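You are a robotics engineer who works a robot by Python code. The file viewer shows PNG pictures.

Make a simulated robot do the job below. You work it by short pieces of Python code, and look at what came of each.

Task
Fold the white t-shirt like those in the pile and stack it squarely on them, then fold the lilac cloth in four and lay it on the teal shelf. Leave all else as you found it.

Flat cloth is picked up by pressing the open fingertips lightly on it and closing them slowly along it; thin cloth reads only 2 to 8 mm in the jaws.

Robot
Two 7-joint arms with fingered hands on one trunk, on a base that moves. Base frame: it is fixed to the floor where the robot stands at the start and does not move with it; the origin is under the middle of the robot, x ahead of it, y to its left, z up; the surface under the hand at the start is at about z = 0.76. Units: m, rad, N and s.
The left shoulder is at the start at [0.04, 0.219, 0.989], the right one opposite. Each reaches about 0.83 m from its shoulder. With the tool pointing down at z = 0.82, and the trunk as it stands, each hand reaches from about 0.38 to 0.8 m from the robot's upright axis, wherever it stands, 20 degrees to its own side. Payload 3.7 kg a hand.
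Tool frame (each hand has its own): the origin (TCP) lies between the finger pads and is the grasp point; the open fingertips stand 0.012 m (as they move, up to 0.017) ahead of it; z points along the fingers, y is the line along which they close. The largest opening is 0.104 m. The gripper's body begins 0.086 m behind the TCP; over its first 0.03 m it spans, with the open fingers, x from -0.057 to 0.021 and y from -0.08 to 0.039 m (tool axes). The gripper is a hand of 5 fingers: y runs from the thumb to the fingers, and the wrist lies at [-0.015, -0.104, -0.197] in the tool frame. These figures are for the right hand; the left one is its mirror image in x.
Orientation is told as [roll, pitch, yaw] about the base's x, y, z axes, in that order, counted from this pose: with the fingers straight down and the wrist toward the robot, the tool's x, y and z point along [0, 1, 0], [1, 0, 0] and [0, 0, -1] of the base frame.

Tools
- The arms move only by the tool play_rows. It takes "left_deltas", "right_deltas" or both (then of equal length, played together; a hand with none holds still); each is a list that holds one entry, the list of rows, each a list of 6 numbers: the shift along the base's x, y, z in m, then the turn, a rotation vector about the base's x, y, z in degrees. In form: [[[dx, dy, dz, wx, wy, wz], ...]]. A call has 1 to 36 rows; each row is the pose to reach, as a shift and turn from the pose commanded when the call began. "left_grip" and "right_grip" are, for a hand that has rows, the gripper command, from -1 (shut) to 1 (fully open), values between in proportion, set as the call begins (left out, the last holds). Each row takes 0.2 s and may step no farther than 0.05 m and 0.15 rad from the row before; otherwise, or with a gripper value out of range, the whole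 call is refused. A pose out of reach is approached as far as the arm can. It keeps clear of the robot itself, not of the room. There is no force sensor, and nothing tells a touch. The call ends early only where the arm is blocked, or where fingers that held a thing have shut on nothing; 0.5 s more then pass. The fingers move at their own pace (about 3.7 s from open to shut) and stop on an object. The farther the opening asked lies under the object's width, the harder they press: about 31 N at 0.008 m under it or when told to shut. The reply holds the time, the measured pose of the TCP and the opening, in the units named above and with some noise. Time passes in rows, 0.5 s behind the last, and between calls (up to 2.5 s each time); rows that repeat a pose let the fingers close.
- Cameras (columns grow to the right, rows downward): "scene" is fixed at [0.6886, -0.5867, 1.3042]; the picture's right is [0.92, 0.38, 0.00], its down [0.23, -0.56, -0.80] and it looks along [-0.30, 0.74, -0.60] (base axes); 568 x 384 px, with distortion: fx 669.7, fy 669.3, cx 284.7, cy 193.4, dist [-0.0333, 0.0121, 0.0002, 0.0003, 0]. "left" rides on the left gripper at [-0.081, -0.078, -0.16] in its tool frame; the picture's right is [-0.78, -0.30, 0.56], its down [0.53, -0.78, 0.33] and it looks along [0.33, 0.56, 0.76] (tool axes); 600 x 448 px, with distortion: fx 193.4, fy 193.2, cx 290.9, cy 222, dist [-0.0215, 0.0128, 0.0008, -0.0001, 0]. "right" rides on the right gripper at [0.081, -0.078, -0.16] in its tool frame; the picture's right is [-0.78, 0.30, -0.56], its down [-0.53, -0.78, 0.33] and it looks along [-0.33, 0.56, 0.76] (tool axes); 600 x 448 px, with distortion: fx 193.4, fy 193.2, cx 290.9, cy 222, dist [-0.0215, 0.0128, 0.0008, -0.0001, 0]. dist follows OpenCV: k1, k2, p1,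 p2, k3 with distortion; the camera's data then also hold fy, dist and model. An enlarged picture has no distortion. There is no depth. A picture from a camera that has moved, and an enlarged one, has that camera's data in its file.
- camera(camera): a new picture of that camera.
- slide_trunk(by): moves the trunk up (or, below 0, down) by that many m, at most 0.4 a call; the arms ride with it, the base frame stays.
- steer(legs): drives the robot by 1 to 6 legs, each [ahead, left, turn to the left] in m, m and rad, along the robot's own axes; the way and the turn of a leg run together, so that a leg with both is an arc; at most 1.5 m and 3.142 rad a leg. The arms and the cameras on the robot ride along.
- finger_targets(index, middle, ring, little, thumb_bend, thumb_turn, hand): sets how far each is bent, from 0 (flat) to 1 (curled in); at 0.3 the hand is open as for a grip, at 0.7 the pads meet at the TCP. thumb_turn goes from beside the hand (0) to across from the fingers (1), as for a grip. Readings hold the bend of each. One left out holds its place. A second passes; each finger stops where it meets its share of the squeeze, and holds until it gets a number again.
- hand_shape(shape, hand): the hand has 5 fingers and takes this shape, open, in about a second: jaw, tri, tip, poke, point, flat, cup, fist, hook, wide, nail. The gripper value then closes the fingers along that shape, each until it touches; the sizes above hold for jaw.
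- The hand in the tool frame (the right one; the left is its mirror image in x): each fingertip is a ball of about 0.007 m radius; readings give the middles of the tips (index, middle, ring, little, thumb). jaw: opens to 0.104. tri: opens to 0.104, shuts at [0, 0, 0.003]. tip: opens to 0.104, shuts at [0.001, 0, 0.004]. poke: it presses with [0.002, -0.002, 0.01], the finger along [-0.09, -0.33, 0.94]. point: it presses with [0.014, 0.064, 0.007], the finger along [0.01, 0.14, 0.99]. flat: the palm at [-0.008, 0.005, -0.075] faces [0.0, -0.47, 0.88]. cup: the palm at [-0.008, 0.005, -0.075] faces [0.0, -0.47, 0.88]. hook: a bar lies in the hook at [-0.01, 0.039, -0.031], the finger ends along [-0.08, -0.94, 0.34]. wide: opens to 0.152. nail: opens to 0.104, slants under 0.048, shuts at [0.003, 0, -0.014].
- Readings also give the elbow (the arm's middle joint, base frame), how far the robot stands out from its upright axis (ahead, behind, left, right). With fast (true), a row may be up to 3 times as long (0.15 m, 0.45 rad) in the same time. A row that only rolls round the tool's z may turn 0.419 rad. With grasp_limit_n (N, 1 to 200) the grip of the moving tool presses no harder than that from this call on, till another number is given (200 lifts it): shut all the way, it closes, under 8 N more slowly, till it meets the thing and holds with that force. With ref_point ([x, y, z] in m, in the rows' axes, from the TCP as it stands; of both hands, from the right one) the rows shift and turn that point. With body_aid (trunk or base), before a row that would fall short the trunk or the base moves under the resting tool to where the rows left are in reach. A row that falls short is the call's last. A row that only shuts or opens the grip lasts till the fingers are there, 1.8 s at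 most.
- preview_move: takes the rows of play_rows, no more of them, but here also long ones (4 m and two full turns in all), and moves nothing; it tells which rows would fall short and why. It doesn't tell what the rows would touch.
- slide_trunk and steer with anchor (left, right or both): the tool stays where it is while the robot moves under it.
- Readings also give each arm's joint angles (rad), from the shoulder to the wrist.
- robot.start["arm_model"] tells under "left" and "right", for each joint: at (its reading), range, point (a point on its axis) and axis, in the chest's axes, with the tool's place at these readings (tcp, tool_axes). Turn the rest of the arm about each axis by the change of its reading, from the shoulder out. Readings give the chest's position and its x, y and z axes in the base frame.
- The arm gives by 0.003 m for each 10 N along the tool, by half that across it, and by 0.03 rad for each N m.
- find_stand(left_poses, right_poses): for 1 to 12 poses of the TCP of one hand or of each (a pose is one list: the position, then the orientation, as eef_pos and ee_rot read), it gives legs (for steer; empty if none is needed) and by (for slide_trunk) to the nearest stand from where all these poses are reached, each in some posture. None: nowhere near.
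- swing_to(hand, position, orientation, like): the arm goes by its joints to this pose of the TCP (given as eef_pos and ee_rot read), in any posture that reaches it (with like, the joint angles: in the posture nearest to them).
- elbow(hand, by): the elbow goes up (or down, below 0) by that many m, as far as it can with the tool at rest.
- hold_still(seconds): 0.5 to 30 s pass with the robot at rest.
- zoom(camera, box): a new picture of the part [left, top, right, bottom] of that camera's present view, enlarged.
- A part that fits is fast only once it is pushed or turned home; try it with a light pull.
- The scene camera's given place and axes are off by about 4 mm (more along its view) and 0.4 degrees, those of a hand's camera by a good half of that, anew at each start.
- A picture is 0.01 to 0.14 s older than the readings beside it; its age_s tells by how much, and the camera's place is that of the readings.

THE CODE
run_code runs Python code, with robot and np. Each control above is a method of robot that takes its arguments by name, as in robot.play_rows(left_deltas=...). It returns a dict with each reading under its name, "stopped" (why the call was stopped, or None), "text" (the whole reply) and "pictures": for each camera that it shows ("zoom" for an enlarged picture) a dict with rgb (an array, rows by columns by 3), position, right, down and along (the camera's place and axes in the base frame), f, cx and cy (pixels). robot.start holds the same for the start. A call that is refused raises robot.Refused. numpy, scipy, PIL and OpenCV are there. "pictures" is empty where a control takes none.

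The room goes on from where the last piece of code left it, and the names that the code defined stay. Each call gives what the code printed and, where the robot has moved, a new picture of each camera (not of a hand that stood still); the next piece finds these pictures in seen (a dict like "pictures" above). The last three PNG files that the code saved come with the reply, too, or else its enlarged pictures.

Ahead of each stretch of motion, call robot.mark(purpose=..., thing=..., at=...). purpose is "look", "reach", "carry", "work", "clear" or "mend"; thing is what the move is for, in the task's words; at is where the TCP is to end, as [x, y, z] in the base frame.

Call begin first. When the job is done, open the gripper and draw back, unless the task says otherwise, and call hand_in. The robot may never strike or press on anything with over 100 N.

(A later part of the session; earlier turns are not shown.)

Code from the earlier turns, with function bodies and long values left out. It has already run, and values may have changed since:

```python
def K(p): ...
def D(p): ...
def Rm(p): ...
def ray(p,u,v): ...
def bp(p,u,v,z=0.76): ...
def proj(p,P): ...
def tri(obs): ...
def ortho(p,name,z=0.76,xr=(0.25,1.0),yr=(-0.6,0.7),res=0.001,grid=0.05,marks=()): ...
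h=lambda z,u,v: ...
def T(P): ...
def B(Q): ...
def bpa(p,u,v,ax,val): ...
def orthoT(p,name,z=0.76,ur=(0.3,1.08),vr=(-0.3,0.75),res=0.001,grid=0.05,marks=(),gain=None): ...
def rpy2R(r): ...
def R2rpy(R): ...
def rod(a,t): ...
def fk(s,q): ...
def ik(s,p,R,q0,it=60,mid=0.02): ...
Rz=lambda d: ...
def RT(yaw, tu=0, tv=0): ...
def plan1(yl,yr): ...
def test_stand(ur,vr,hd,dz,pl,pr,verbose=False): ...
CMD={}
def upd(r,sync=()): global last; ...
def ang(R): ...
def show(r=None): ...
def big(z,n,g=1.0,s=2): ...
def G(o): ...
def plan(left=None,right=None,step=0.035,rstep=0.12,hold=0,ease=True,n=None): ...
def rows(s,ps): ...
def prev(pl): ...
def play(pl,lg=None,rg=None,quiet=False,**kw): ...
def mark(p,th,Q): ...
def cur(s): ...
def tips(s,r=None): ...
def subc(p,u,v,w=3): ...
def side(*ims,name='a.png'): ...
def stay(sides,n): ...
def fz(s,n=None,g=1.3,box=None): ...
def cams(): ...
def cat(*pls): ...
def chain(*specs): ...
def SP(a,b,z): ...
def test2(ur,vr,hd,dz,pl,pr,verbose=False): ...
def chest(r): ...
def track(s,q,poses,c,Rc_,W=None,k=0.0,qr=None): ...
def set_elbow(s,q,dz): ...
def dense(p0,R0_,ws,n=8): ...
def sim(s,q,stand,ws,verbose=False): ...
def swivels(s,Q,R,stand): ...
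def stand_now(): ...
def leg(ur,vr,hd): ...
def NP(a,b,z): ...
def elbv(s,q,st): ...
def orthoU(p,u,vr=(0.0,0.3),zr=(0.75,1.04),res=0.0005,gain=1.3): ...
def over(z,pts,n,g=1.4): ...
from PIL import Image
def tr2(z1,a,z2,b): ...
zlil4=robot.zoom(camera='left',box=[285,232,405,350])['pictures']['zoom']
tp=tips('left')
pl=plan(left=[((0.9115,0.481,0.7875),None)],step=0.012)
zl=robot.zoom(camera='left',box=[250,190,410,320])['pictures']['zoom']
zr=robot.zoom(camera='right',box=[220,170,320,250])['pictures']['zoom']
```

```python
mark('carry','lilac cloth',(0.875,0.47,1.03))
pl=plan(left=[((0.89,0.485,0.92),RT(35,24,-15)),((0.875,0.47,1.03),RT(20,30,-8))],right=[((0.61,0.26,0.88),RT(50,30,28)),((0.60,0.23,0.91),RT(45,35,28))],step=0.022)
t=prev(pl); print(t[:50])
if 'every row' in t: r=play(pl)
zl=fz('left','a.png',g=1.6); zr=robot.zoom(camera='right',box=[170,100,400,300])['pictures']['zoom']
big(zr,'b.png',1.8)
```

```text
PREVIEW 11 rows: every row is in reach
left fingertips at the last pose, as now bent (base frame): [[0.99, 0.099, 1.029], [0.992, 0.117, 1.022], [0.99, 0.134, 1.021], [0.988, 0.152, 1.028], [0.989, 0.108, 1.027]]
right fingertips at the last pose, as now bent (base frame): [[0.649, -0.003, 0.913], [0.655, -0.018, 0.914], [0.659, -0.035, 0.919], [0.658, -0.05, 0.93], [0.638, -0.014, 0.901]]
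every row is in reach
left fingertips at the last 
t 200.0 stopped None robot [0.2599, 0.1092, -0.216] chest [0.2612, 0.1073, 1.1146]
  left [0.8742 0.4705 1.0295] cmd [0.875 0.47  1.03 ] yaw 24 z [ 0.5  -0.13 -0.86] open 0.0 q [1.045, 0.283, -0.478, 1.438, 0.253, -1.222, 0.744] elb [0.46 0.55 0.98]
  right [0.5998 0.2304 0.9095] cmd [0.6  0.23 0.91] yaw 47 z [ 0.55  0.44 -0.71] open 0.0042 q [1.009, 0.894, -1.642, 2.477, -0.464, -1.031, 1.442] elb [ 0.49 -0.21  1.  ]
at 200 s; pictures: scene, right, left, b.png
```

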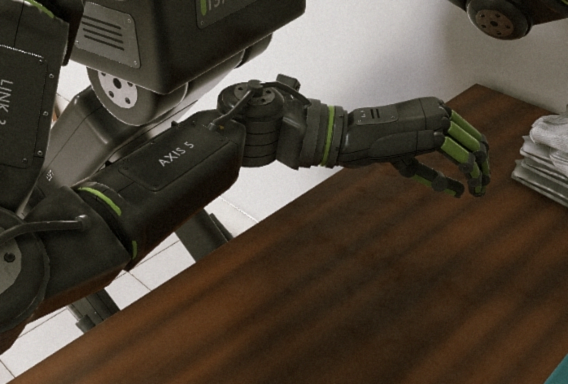

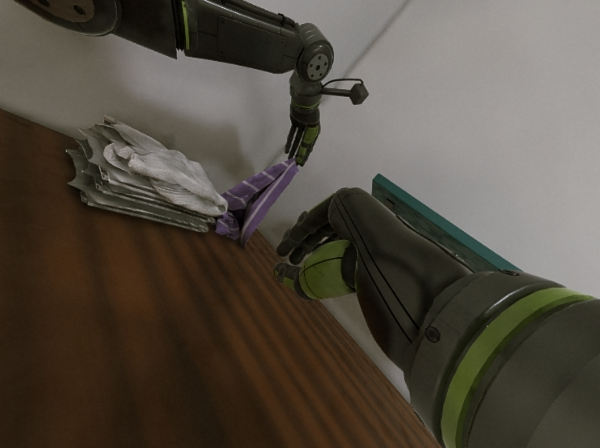

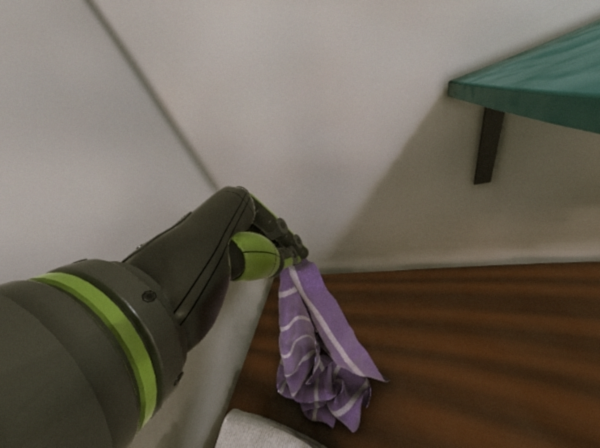

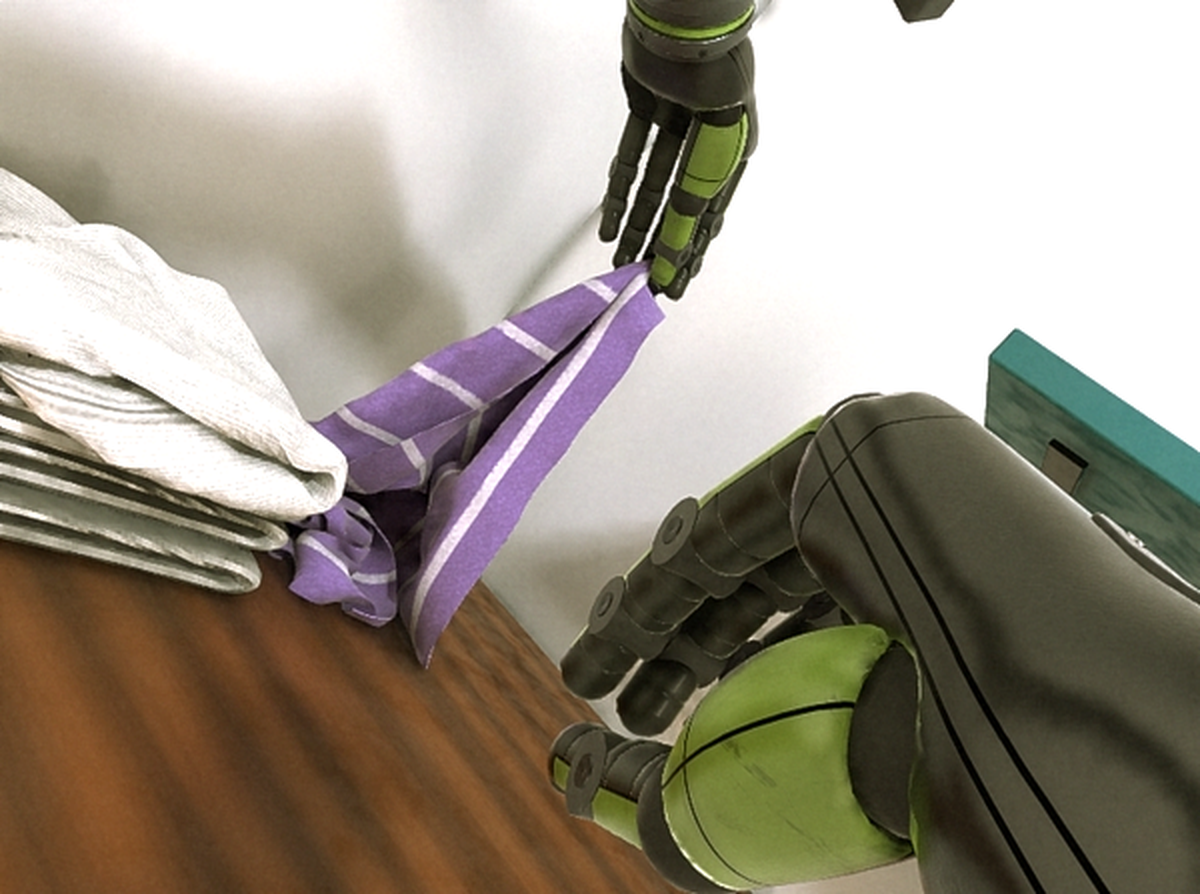

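```python
zl=robot.zoom(camera='left',box=[230,235,450,445])['pictures']['zoom']
big(zl,'a.png',1.7)
zr=robot.zoom(camera='right',box=[195,145,325,255])['pictures']['zoom']
big(zr,'b.png',1.8)
```

```text
at 201 s; pictures: a.png, b.png
```

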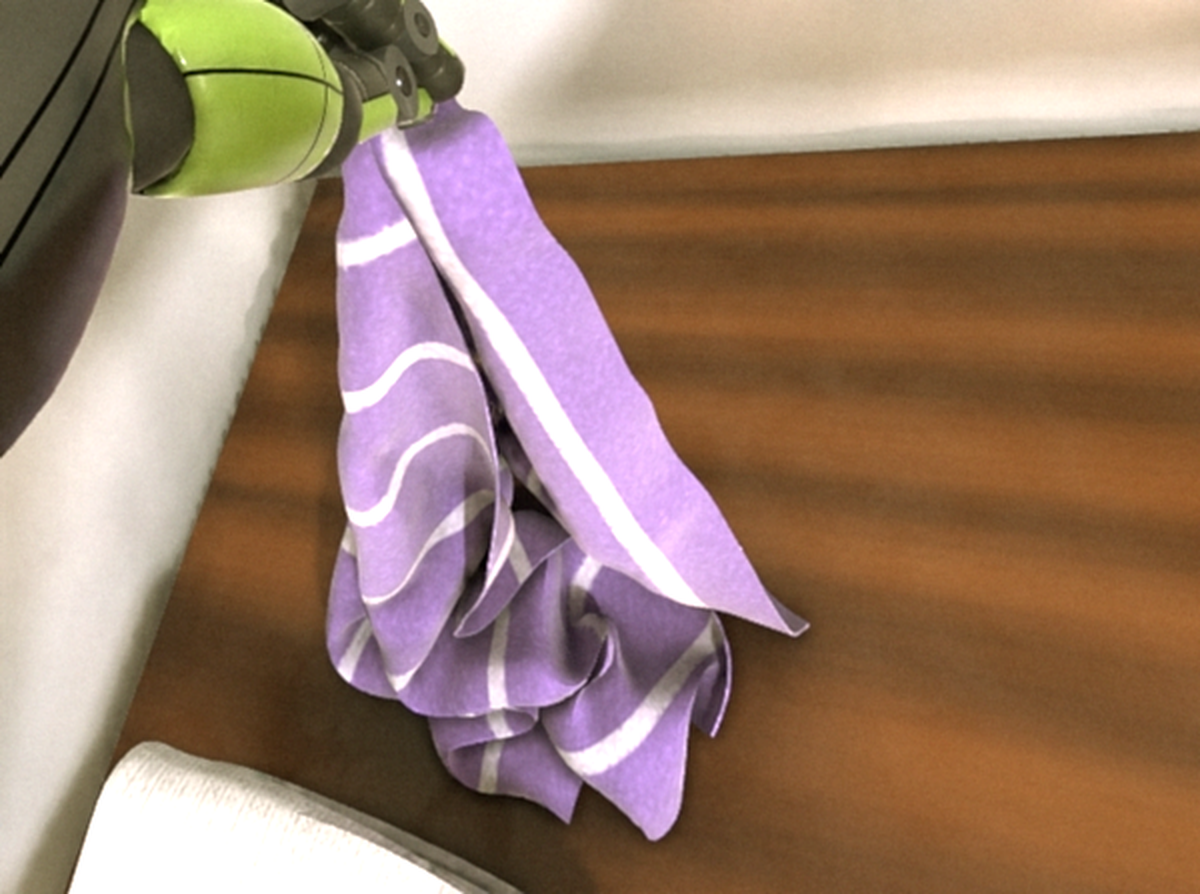

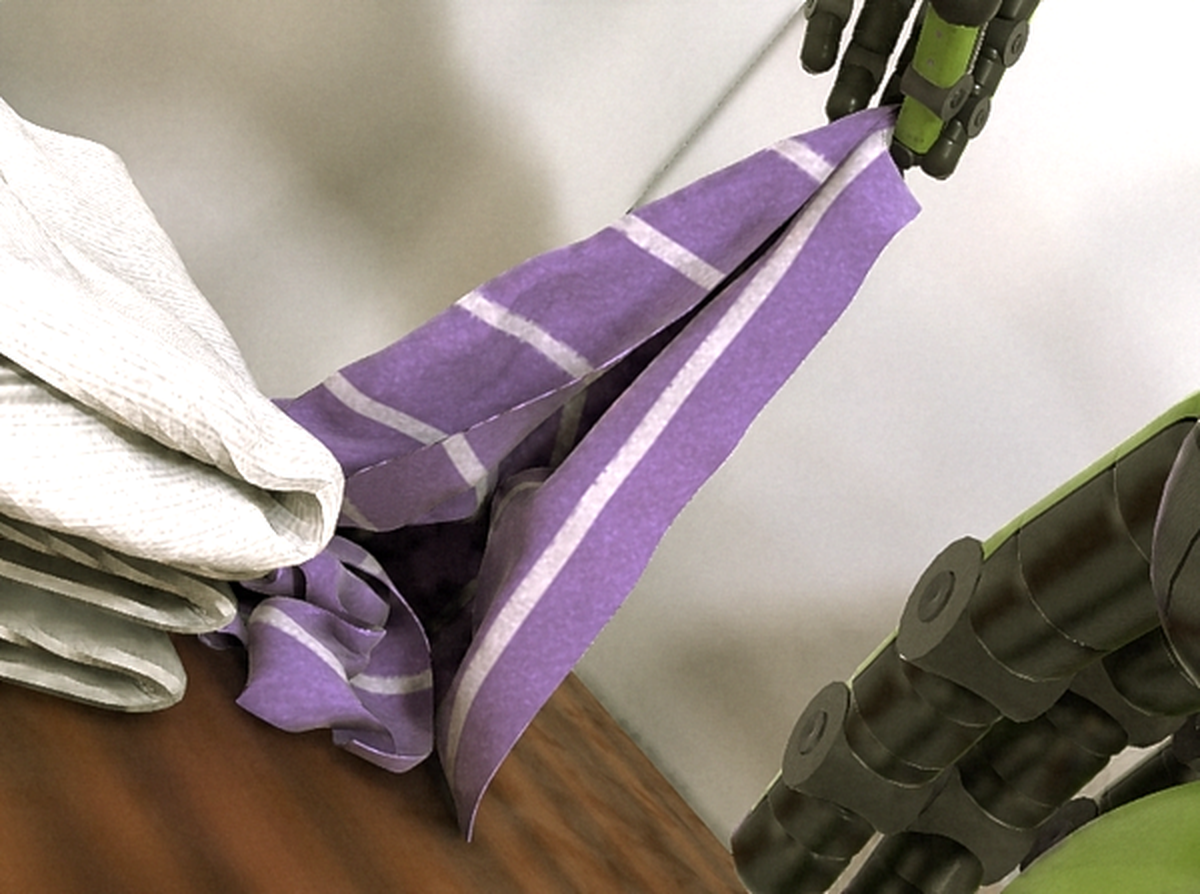

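```python
pts={}
for n,a,b in [('a',(485,113),(920,210)),('c?',(797,634),(470,840)),('d',(714,737),(335,735)),('s2',(340,255),(782,145)),('s3',(345,402),(620,220)),('s4',(352,515),(465,298)),('s5',(365,598),(330,378))]:
    P,e=tr2(zl,a,zr,b); pts[n]=T(P); print(n, np.round(T(P),3), np.round(e[0],4))
print(np.linalg.norm(pts['a']-pts['c?']),[np.linalg.norm(pts[f's{i}']-pts[f's{i+1}']) for i in (2,3,4)])
```

```text
a [0.882 0.457 1.013] 0.0006
c? [0.857 0.417 0.759] 0.0024
d [0.82  0.451 0.764] 0.0038
s2 [0.853 0.495 0.998] 0.0003
s3 [0.842 0.516 0.944] 0.0008
s4 [0.831 0.536 0.89 ] 0.0014
s5 [0.823 0.551 0.839] 0.0016
0.2588197759812584 [np.float64(0.05893222232812469), np.float64(0.058476163189864955), np.float64(0.05394924500354355)]
at 201 s; pictures: none, as the robot has not moved
```

```python
wl=[((0.865,0.44,1.15),RT(14,40,-4)),((0.84,0.375,1.26),RT(8,50,0)),((0.78,0.345,1.32),RT(5,55,0))]
wr=[((0.61,0.19,0.925),RT(38,32,33)),((0.63,0.15,0.94),RT(30,28,39)),((0.65,0.11,0.95),RT(22,25,45))]
print(sim('left',last['left_joint angles'],(0.2,0.199,9.7,1.115),wl,verbose=True)[1])
print(sim('right',last['right_joint angles'],(0.2,0.199,9.7,1.115),wr,verbose=True)[1])
pl=plan(left=wl,right=wr,step=0.025)
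t=prev(pl); print(t[:50])
```

```text
[ 1.21  0.25 -0.51  1.51  0.22 -1.26  0.69] [0.48 0.54 1.02] [0.66 0.44 1.23] 0.0
   [ 1.39  0.15 -0.58  1.55  0.13 -1.32  0.67] [0.5  0.51 1.07] [0.62 0.38 1.31] 0.0
   [ 1.48  0.13 -0.58  1.71  0.14 -1.47  0.66] [0.51 0.51 1.1 ] [0.56 0.35 1.35] 0.0
l: err 0.000 mg 0.53(j2) elb vmax 0.55 zmin 0.98
   [ 0.97  1.09 -1.57  2.5  -0.5  -0.88  1.68] [ 0.45 -0.26  1.02] [0.46 0.04 0.99] 0.0
   [ 0.95  1.27 -1.48  2.48 -0.5  -0.7   1.98] [ 0.42 -0.29  1.05] [ 0.48 -0.01  1.  ] 0.0
   [ 0.92  1.42 -1.4   2.41 -0.56 -0.54  2.33] [ 0.38 -0.31  1.08] [ 0.5  -0.05  1.  ] 0.0
r: err 0.000 mg 0.01(j4) elb vmax -0.22 zmin 1.00
PREVIEW 15 rows: every row is in reach
left fingertips at the last pose, as now bent (base frame): [[0.854, 0.019, 1.319], [0.861, 0.036, 1.318], [0.861, 0.053, 1.317], [0.858, 0.071, 1.325], [0.855, 0.028, 1.319]]
right fingertips at the last pose, as now bent (base frame): [[0.652, -0.136, 0.956], [0.655, -0.151, 0.947], [0.657, -0.167, 0.942], [0.654, -0.186, 0.943], [0.638, -0.138, 0.942]]
every row is in reach
left fingertips at the last
at 201 s; pictures: scene
```

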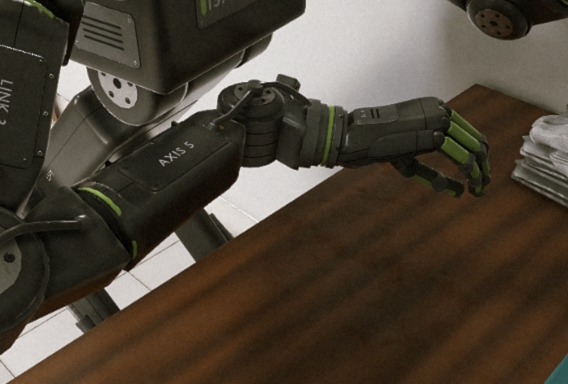

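```python
wr=[((0.63,0.19,0.92),RT(42,30,29)),((0.66,0.15,0.925),RT(38,25,31)),((0.69,0.11,0.93),RT(35,20,33))]
print(sim('right',last['right_joint angles'],(0.2,0.199,9.7,1.115),wr,verbose=True)[1])
pl=plan(left=wl,right=wr,step=0.025)
t=prev(pl); print(t[:50])
mark('carry','lilac cloth',(0.78,0.345,1.32))
if 'every row' in t: r=play(pl)
c=cams()
Image.fromarray(np.clip(c['right']['rgb']*1.6,0,255).astype(np.uint8)).resize((1200,896),Image.LANCZOS).save('r.png')
```

```text
[ 1.08  1.09 -1.59  2.44 -0.32 -0.8   1.56] [ 0.46 -0.25  1.04] [0.49 0.04 1.  ] 0.0
   [ 1.14  1.24 -1.55  2.36 -0.19 -0.57  1.66] [ 0.43 -0.28  1.07] [ 0.52 -0.01  1.01] 0.0
   [ 1.24  1.33 -1.58  2.24  0.02 -0.33  1.64] [ 0.41 -0.29  1.09] [ 0.56 -0.05  1.02] 0.0
r: err 0.000 mg 0.04(j4) elb vmax -0.22 zmin 1.01
PREVIEW 15 rows: every row is in reach
left fingertips at the last pose, as now bent (base frame): [[0.854, 0.019, 1.319], [0.861, 0.036, 1.318], [0.861, 0.053, 1.317], [0.858, 0.071, 1.325], [0.855, 0.028, 1.319]]
right fingertips at the last pose, as now bent (base frame): [[0.688, -0.149, 0.933], [0.693, -0.164, 0.929], [0.697, -0.181, 0.928], [0.697, -0.2, 0.935], [0.674, -0.157, 0.922]]
every row is in reach
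left fingertips at the last 
t 205.2 stopped None robot [0.2599, 0.1092, -0.216] chest [0.2604, 0.1067, 1.1152]
  left [0.7796 0.3449 1.3191] cmd [0.78  0.345 1.32 ] yaw 8 z [ 0.82  0.   -0.57] open 0.0 q [1.539, 0.225, -0.686, 1.724, 0.22, -1.454, 0.766] elb [0.5  0.53 1.12]
  right [0.6895 0.1109 0.9294] cmd [0.69 0.11 0.93] yaw 29 z [ 0.32  0.54 -0.78] open 0.0042 q [1.229, 1.332, -1.56, 2.248, 0.019, -0.342, 1.628] elb [ 0.42 -0.3   1.08]
at 206 s; pictures: scene, right, left, r.png
```

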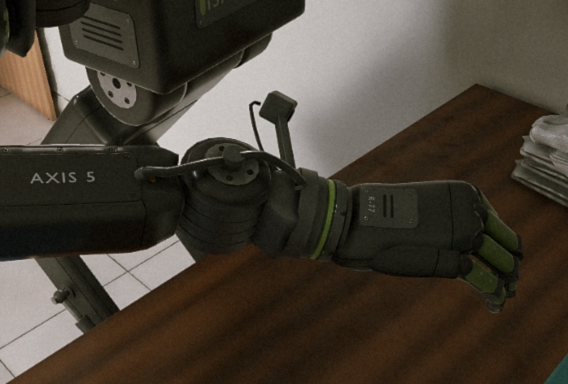

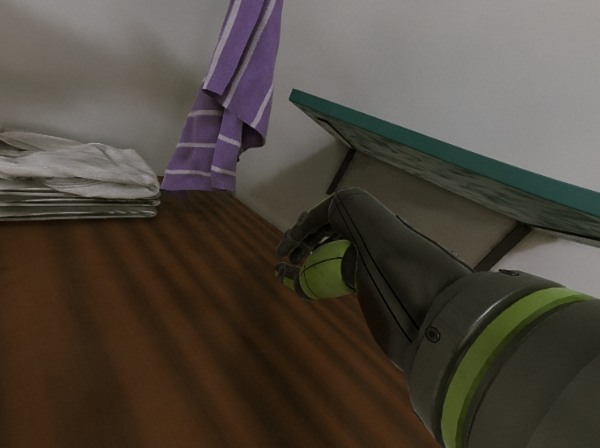

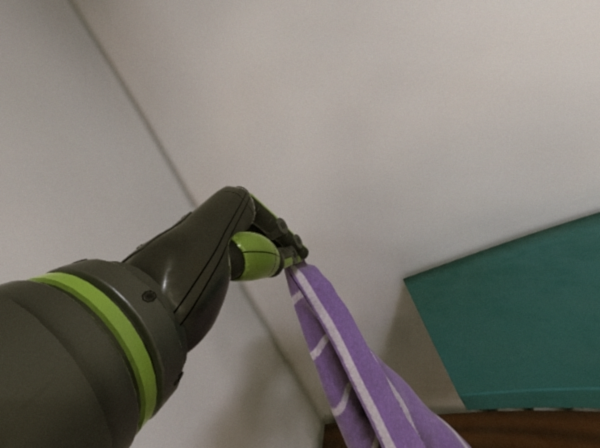

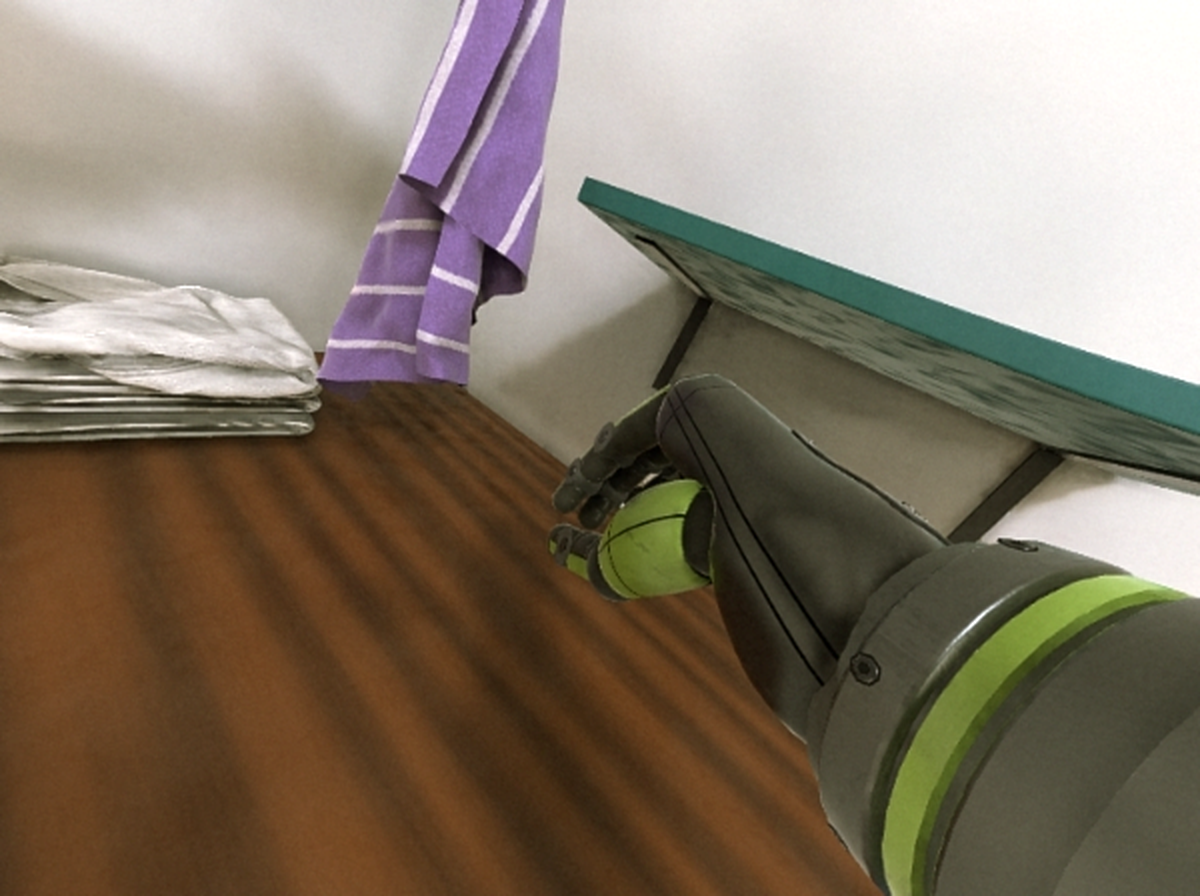

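```python
lg_=leg(0.075,0.13,0); print(lg_)
mark('carry','lilac cloth',(0.671,0.176,1.32))
r=robot.steer(legs=[lg_]); upd(r,('left','right')); show(); print(stand_now(), r['stopped'])
c=cams()
Image.fromarray(np.clip(c['right']['rgb']*1.6,0,255).astype(np.uint8)).resize((1200,896),Image.LANCZOS).save('r.png')
Image.fromarray(np.clip(c['scene']['rgb']*1.5,0,255).astype(np.uint8)).resize((1136,768),Image.LANCZOS).save('s.png')
```

```text
[-0.13027325027347328, -0.0582083177321918, -0.16971776469074687]
t 208.1 stopped None robot [0.1171, 0.0874, -0.396] chest [0.1191, 0.0893, 1.1152]
  left [0.6719 0.1738 1.3196] cmd [0.6719 0.1738 1.3196] yaw -1 z [ 0.81 -0.14 -0.57] open 0.0 q [1.538, 0.225, -0.682, 1.724, 0.22, -1.452, 0.768] elb [0.43 0.41 1.12]
  right [ 0.5431 -0.0409  0.9294] cmd [ 0.5431 -0.0409  0.9294] yaw 20 z [ 0.41  0.47 -0.78] open 0.0042 q [1.227, 1.33, -1.56, 2.248, 0.019, -0.342, 1.628] elb [ 0.2  -0.39  1.08]
(np.float64(0.0756145020767116), np.float64(0.1250344635518183), np.float64(-0.5891286871805984)) None
at 209 s; pictures: scene, right, left, r.png, s.png
```

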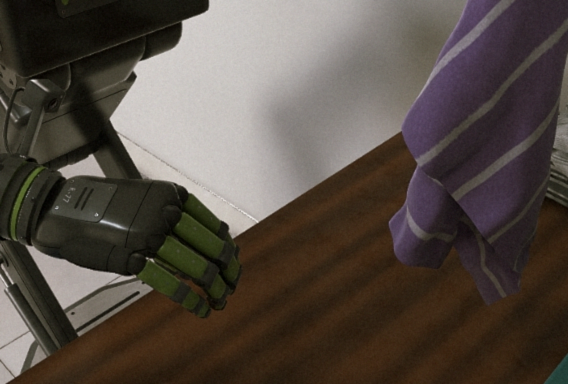

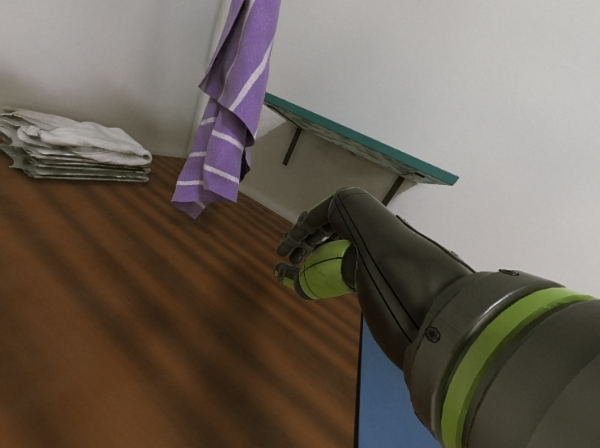

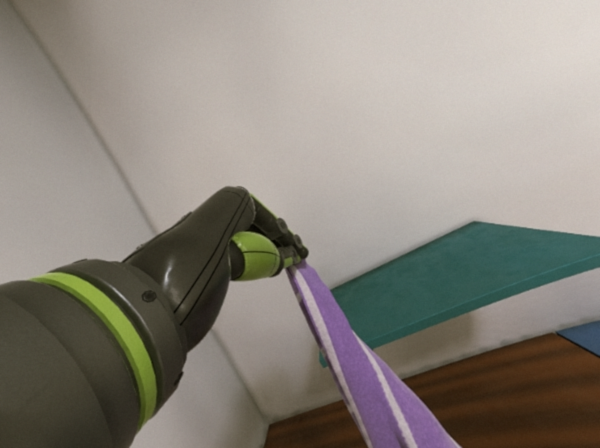

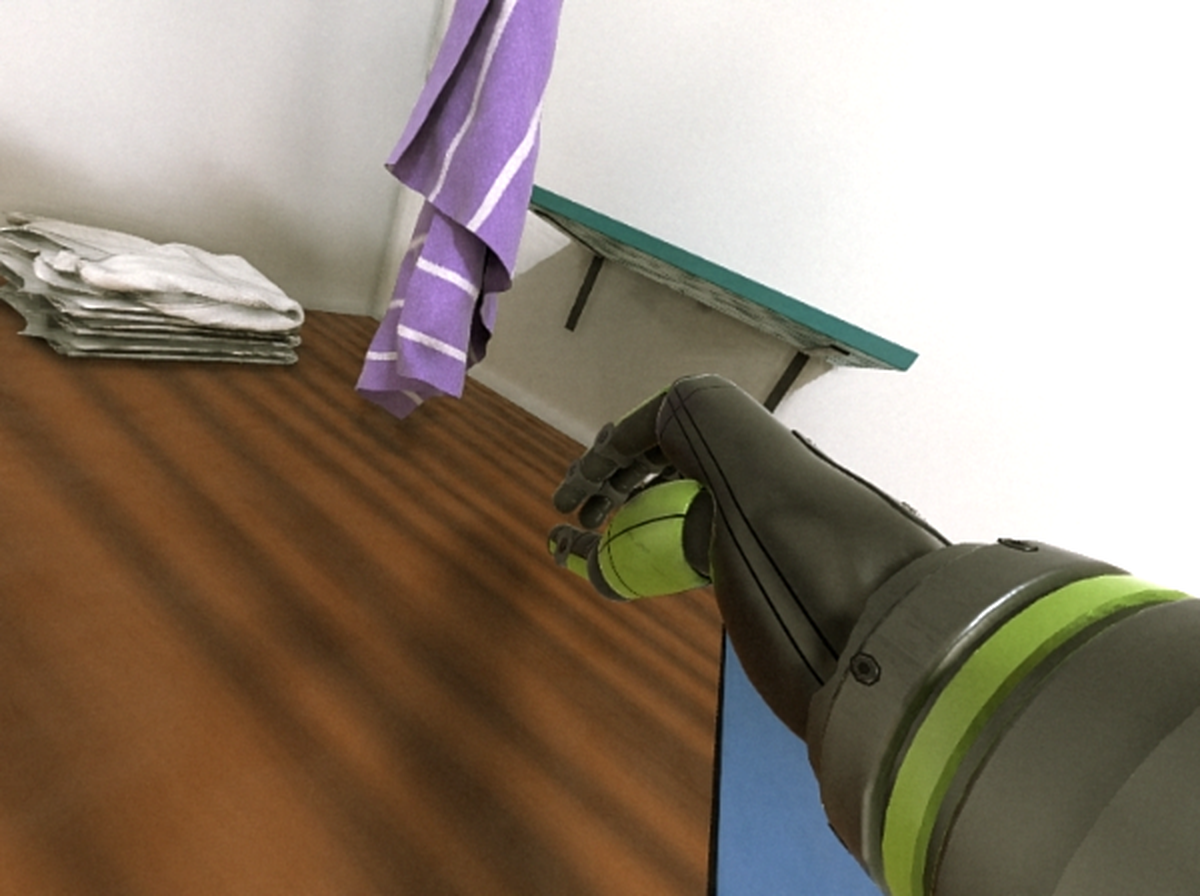

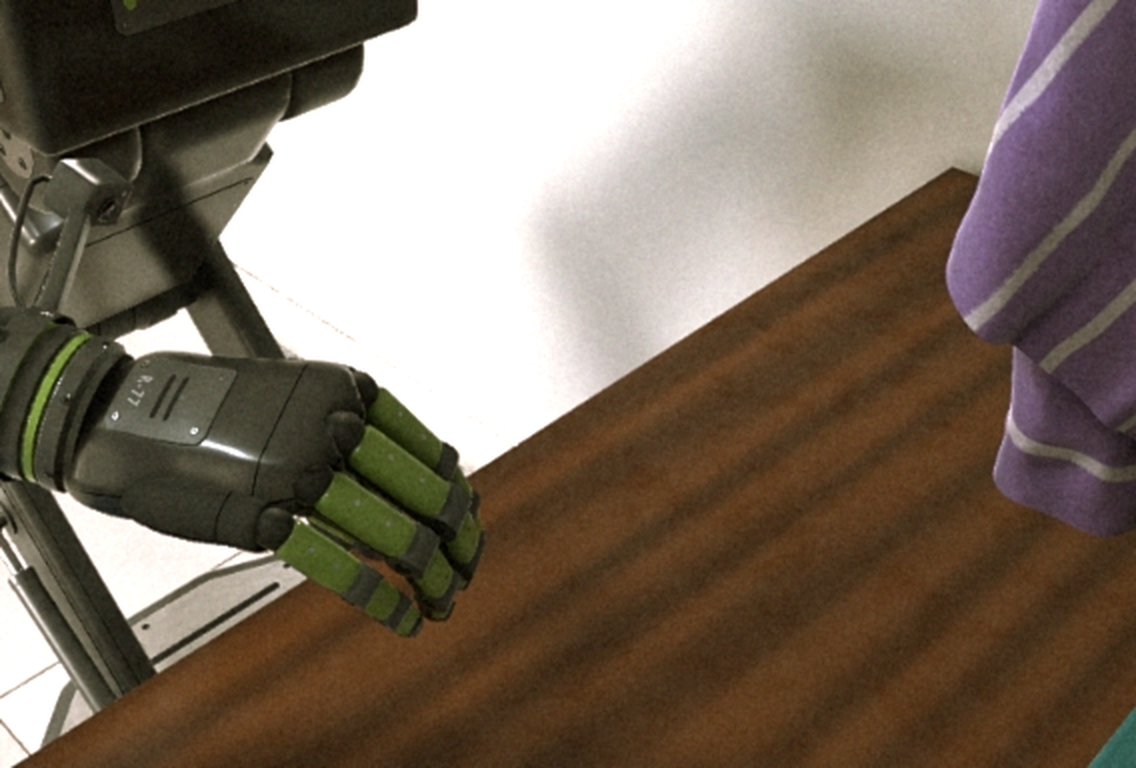

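```python
c=cams()
zr=robot.zoom(camera='right',box=[130,40,330,230])['pictures']['zoom']
big(zr,'r.png',1.7)
zs=robot.zoom(camera='scene',box=[250,60,568,384])['pictures']['zoom']
big(zs,'s.png',1.5)
zr_b=robot.zoom(camera='right',box=[130,40,330,230])['pictures']['zoom']
print(np.abs(zr_b['rgb'].astype(float)-zr['rgb']).mean())
```

```text
11.955932140193886
at 213 s; pictures: r.png, s.png
```

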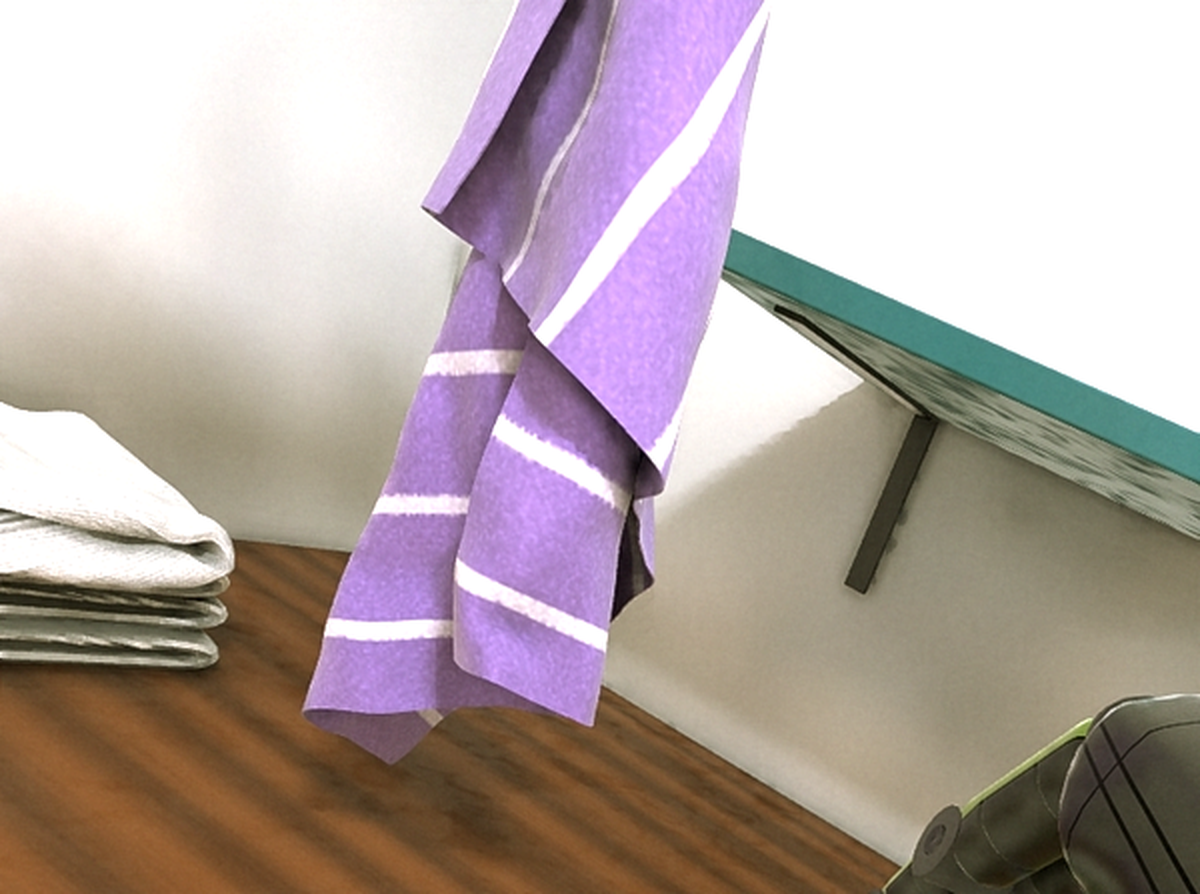

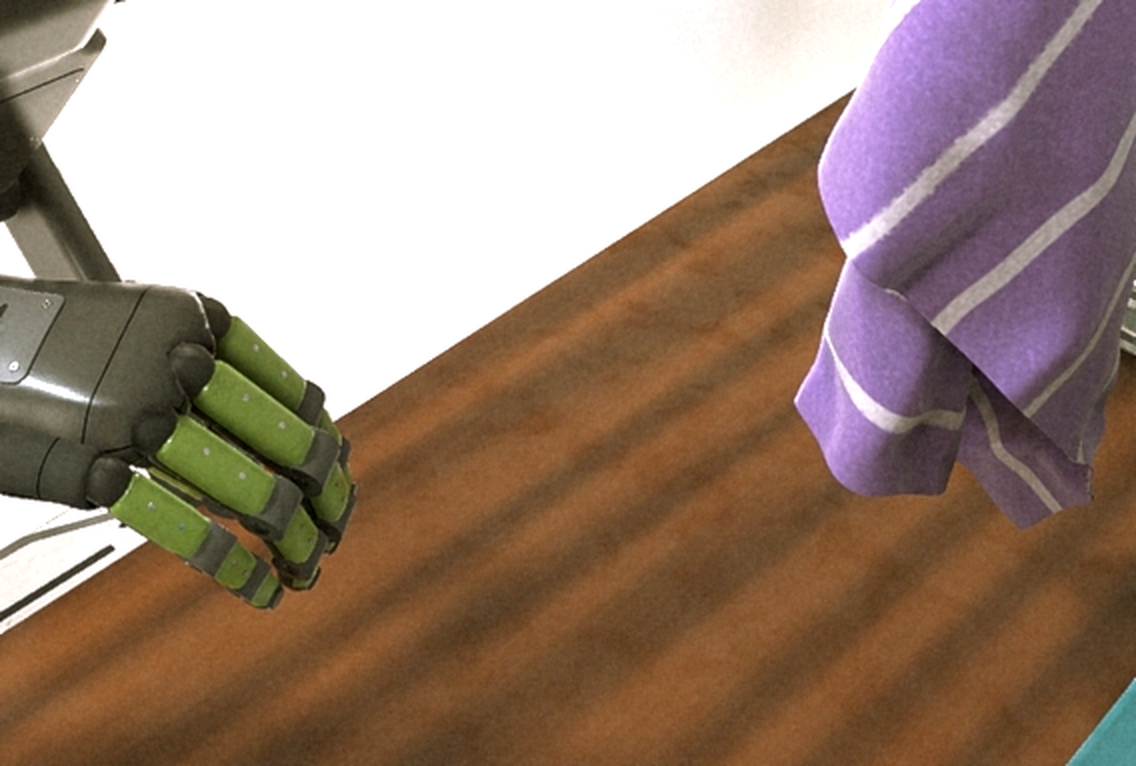

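```python
r=robot.hold_still(seconds=4); upd(r)
zr=robot.zoom(camera='right',box=[150,70,300,230])['pictures']['zoom']
zs=robot.zoom(camera='scene',box=[350,130,568,330])['pictures']['zoom']
zr_b=robot.zoom(camera='right',box=[150,70,300,230])['pictures']['zoom']
big(zr,'r.png',1.7);big(zs,'s.png',1.5)
print(np.abs(zr_b['rgb'].astype(float)-zr['rgb']).mean())
```

```text
5.209573701217996
at 217 s; pictures: scene, r.png, s.png
```

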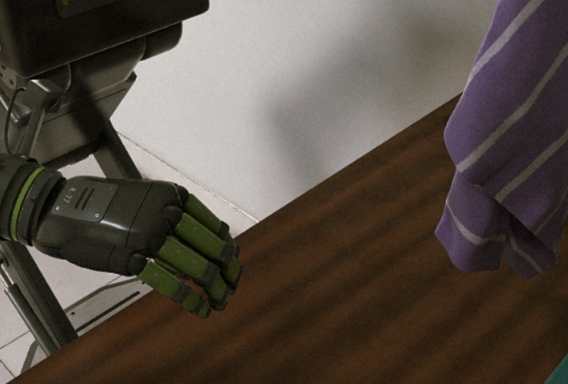

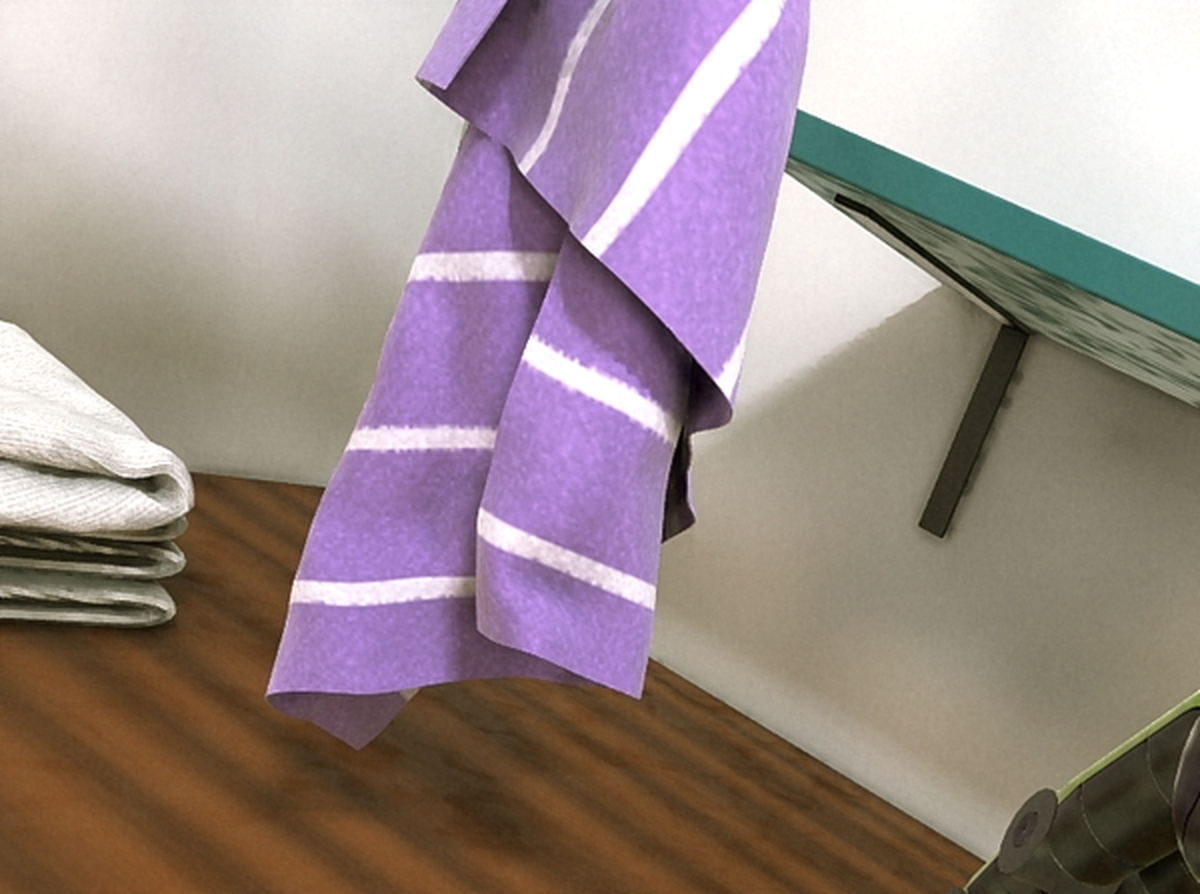

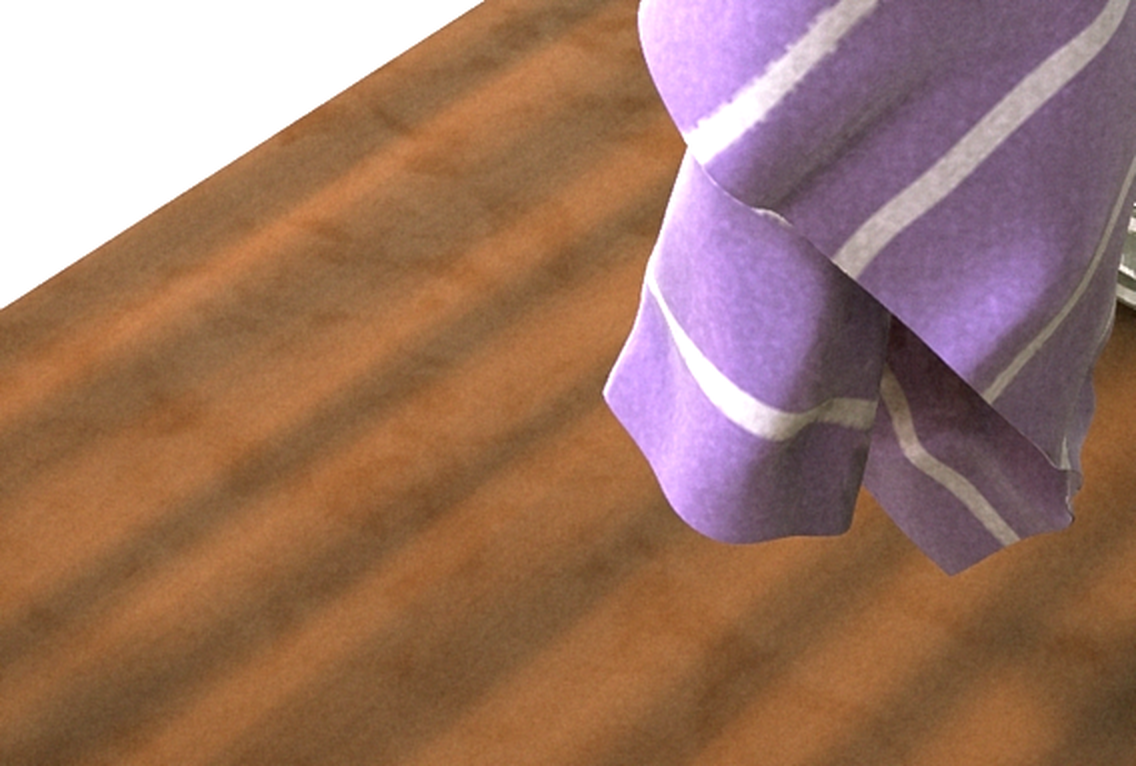

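```python
pts={}
for n,a,b in [('d',(603,395),(478,633)),('d_s8',(650,280),(480,522)),('fold',(740,545),(640,697)),('fold_s8',(775,425),(655,598)),('b',(952,575),(358,750))]:
    P,e=tr2(zs,a,zr,b); pts[n]=T(P); print(n, np.round(T(P),3), np.round(e[0],4))
print(T(zr['position']),T(zs['position']))
print(np.linalg.norm(pts['d']-np.array([0.672,0.174,1.318])),np.linalg.norm(pts['b']-np.array([0.672,0.174,1.318])))
```

```text
d [0.626 0.153 0.905] 0.0064
d_s8 [0.627 0.164 0.935] 0.0063
fold [0.677 0.133 0.896] 0.0009
fold_s8 [0.676 0.139 0.929] 0.0014
b [0.685 0.256 0.806] 0.0011
[ 0.3789 -0.0708  1.0297] [ 0.8587 -0.2845  1.3042]
0.41626996317857784 0.5186872232942759
at 217 s; pictures: none, as the robot has not moved
```

```python
from scipy.spatial.transform import Rotation as Rot
RTB=np.array([B(np.array(e,float))-B(np.zeros(3)) for e in np.eye(3)]).T
def HS(az,p,roll=0):
    a,p_=np.radians(az),np.radians(p)
    z=np.array([np.cos(a)*np.cos(p_),np.sin(a)*np.cos(p_),-np.sin(p_)]); x=np.array([np.cos(a)*np.sin(p_),np.sin(a)*np.sin(p_),np.cos(p_)])
    M=np.column_stack([x,np.cross(z,x),z])@Rot.from_rotvec([0,0,np.radians(roll)]).as_matrix()
    return RTB@M
def RZ(d): return Rot.from_rotvec([0,0,np.radians(d)]).as_matrix()
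stC=(0.0756,0.125,-0.59,1.115)
qr=last['right_joint angles']; ql=last['left_joint angles']
print(robot.start['arm_model']['right']['range'])
for v,az in [(0.14,10),(0.05,10),(0.0,10),(0.05,20),(0.0,0)]:
    print(v,az,sim('right',qr,stC,[((0.56,v-0.015,0.89),HS(az,20)),((0.64,v,0.865),HS(az,20))],verbose=True)[1])
Rl0=CMD['left'][1] if isinstance(CMD['left'],(list,tuple)) else None
print(type(CMD['left']), cur('left'))
```

```text
[[-1.15192, 2.96706], [-0.40143, 2.56563], [-2.56563, 2.56563], [0.03491, 2.51327], [-2.86234, 2.86234], [-2.00713, 2.00713], [-3.00197, 3.00197]]
   [ 0.54 -0.01 -1.19  1.78 -0.86 -1.93  2.61] [ 0.28 -0.07  0.85] [0.35 0.19 0.94] 0.0
   [ 0.64 -0.09 -1.11  1.44 -0.77 -1.71  2.73] [ 0.31 -0.05  0.87] [0.43 0.21 0.92] 0.0
0.14 10 r: err 0.000 mg 0.08(j6) elb vmax -0.05 zmin 0.85
   [ 0.53  0.27 -1.15  2.02 -0.75 -1.91  2.62] [ 0.28 -0.16  0.85] [0.35 0.1  0.94] 0.0
   [ 0.62  0.19 -1.09  1.69 -0.67 -1.7   2.72] [ 0.3  -0.14  0.87] [0.43 0.12 0.92] 0.0
0.05 10 r: err 0.000 mg 0.10(j6) elb vmax -0.14 zmin 0.85
   [ 0.53  0.44 -1.12  2.12 -0.67 -1.87  2.67] [ 0.27 -0.21  0.87] [0.35 0.05 0.94] 0.0
   [ 0.62  0.34 -1.08  1.8  -0.59 -1.67  2.74] [ 0.3  -0.19  0.87] [0.43 0.07 0.92] 0.0
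0.0 10 r: err 0.000 mg 0.14(j6) elb vmax -0.19 zmin 0.87
   [ 0.55  0.41 -1.17  2.13 -0.64 -1.76  2.64] [ 0.27 -0.21  0.87] [0.35 0.07 0.94] 0.0
   [ 0.64  0.32 -1.13  1.8  -0.56 -1.56  2.71] [ 0.3  -0.18  0.87] [0.43 0.08 0.92] 0.0
0.05 20 r: err 0.000 mg 0.18(j4) elb vmax -0.18 zmin 0.87
   [ 0.52  0.3  -1.08  2.01 -0.79 -2.    2.64] [ 0.27 -0.17  0.85] [0.37 0.09 0.94] 0.0
   [ 0.61  0.2  -1.03  1.67 -0.7  -1.8   2.74] [ 0.3  -0.14  0.86] [0.45 0.1  0.92] 0.0
0.0 0 r: err 0.000 mg 0.01(j6) elb vmax -0.14 zmin 0.85
<class 'tuple'> [0.6719 0.1738 1.3196]
at 217 s; pictures: none, as the robot has not moved
```

```python
Rl1=RZ(26)@CMD['left'][1]
wl=[((0.685,0.10,1.312),Rl1),((0.685,0.095,1.268),Rl1)]
Rm=Rot.from_matrix(np.stack([CMD['right'][1],HS(15,22)]))
from scipy.spatial.transform import Slerp
wr=[((0.555,0.005,0.90),Slerp([0,1],Rm)(0.75).as_matrix()),((0.565,0.025,0.89),HS(15,22))]
print(sim('left',ql,stC,wl,verbose=True)[1]); print(sim('right',qr,stC,wr,verbose=True)[1])
pl=plan(left=wl,right=wr,step=0.012,rstep=0.1)
t=prev(pl); print(t[:60])
```

```text
[ 1.71 -0.15 -0.95  1.27 -0.2  -1.73  1.01] [0.42 0.28 1.17] [0.47 0.04 1.34] 0.0
   [ 1.61 -0.13 -1.    1.36 -0.25 -1.76  1.06] [0.43 0.28 1.14] [0.47 0.04 1.29] 0.0
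l: err 0.000 mg 0.25(j6) elb vmax 0.39 zmin 1.13
   [ 0.63  0.67 -1.26  2.26 -0.56 -1.6   2.47] [ 0.27 -0.28  0.91] [0.34 0.01 0.95] 0.0
   [ 0.58  0.38 -1.17  2.09 -0.62 -1.86  2.63] [ 0.28 -0.19  0.87] [0.36 0.08 0.95] 0.0
r: err 0.000 mg 0.15(j6) elb vmax -0.19 zmin 0.87
PREVIEW 18 rows: every row is in reach
left fingertips at the last pose, as now bent (base frame): [[0.675, -0.176, 1.268], [0.677, -0.158, 1.267], [0.672, -0.141, 1.266], [0.664, -0.125, 1.273], [0.673, -0.167, 1.268]]
right fingertips at the last pose, as now bent (base frame): [[0.538, -0.199, 0.894], [0.531, -0.198, 0.879], [0.521, -0.198, 0.864], [0.504, -0.198, 0.855], [0.537, -0.18, 0.889]]
every row is in reach
left fingertips at the last pose, as n
at 217 s; pictures: scene
```

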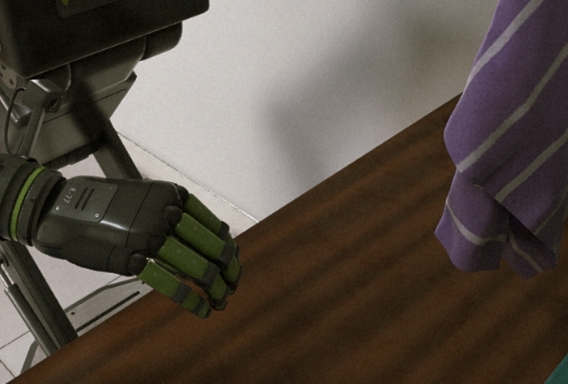

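```python
mark('reach','lilac cloth',(0.565,0.025,0.89))
r=play(pl,rg=G(0.04))
zr=robot.zoom(camera='right',box=[150,90,400,330])['pictures']['zoom']
zs=robot.zoom(camera='scene',box=[280,150,568,384])['pictures']['zoom']
big(zr,'r.png',1.7);big(zs,'s.png',1.5)
```

```text
t 222.0 stopped None robot [0.1172, 0.0874, -0.396] chest [0.12, 0.0895, 1.1145]
  left [0.6849 0.0957 1.2685] cmd [0.685 0.095 1.268] yaw 25 z [ 0.79  0.22 -0.57] open 0.0 q [1.843, -0.035, -1.304, 1.358, 0.117, -1.775, 1.328] elb [0.42 0.32 1.21]
  right [0.5651 0.025  0.8901] cmd [0.565 0.025 0.89 ] yaw -75 z [ 0.9   0.24 -0.37] open 0.0385 q [0.452, 0.333, -1.037, 2.114, -0.719, -1.78, 2.515] elb [ 0.26 -0.18  0.85]
at 222 s; pictures: scene, right, left, r.png, s.png
```

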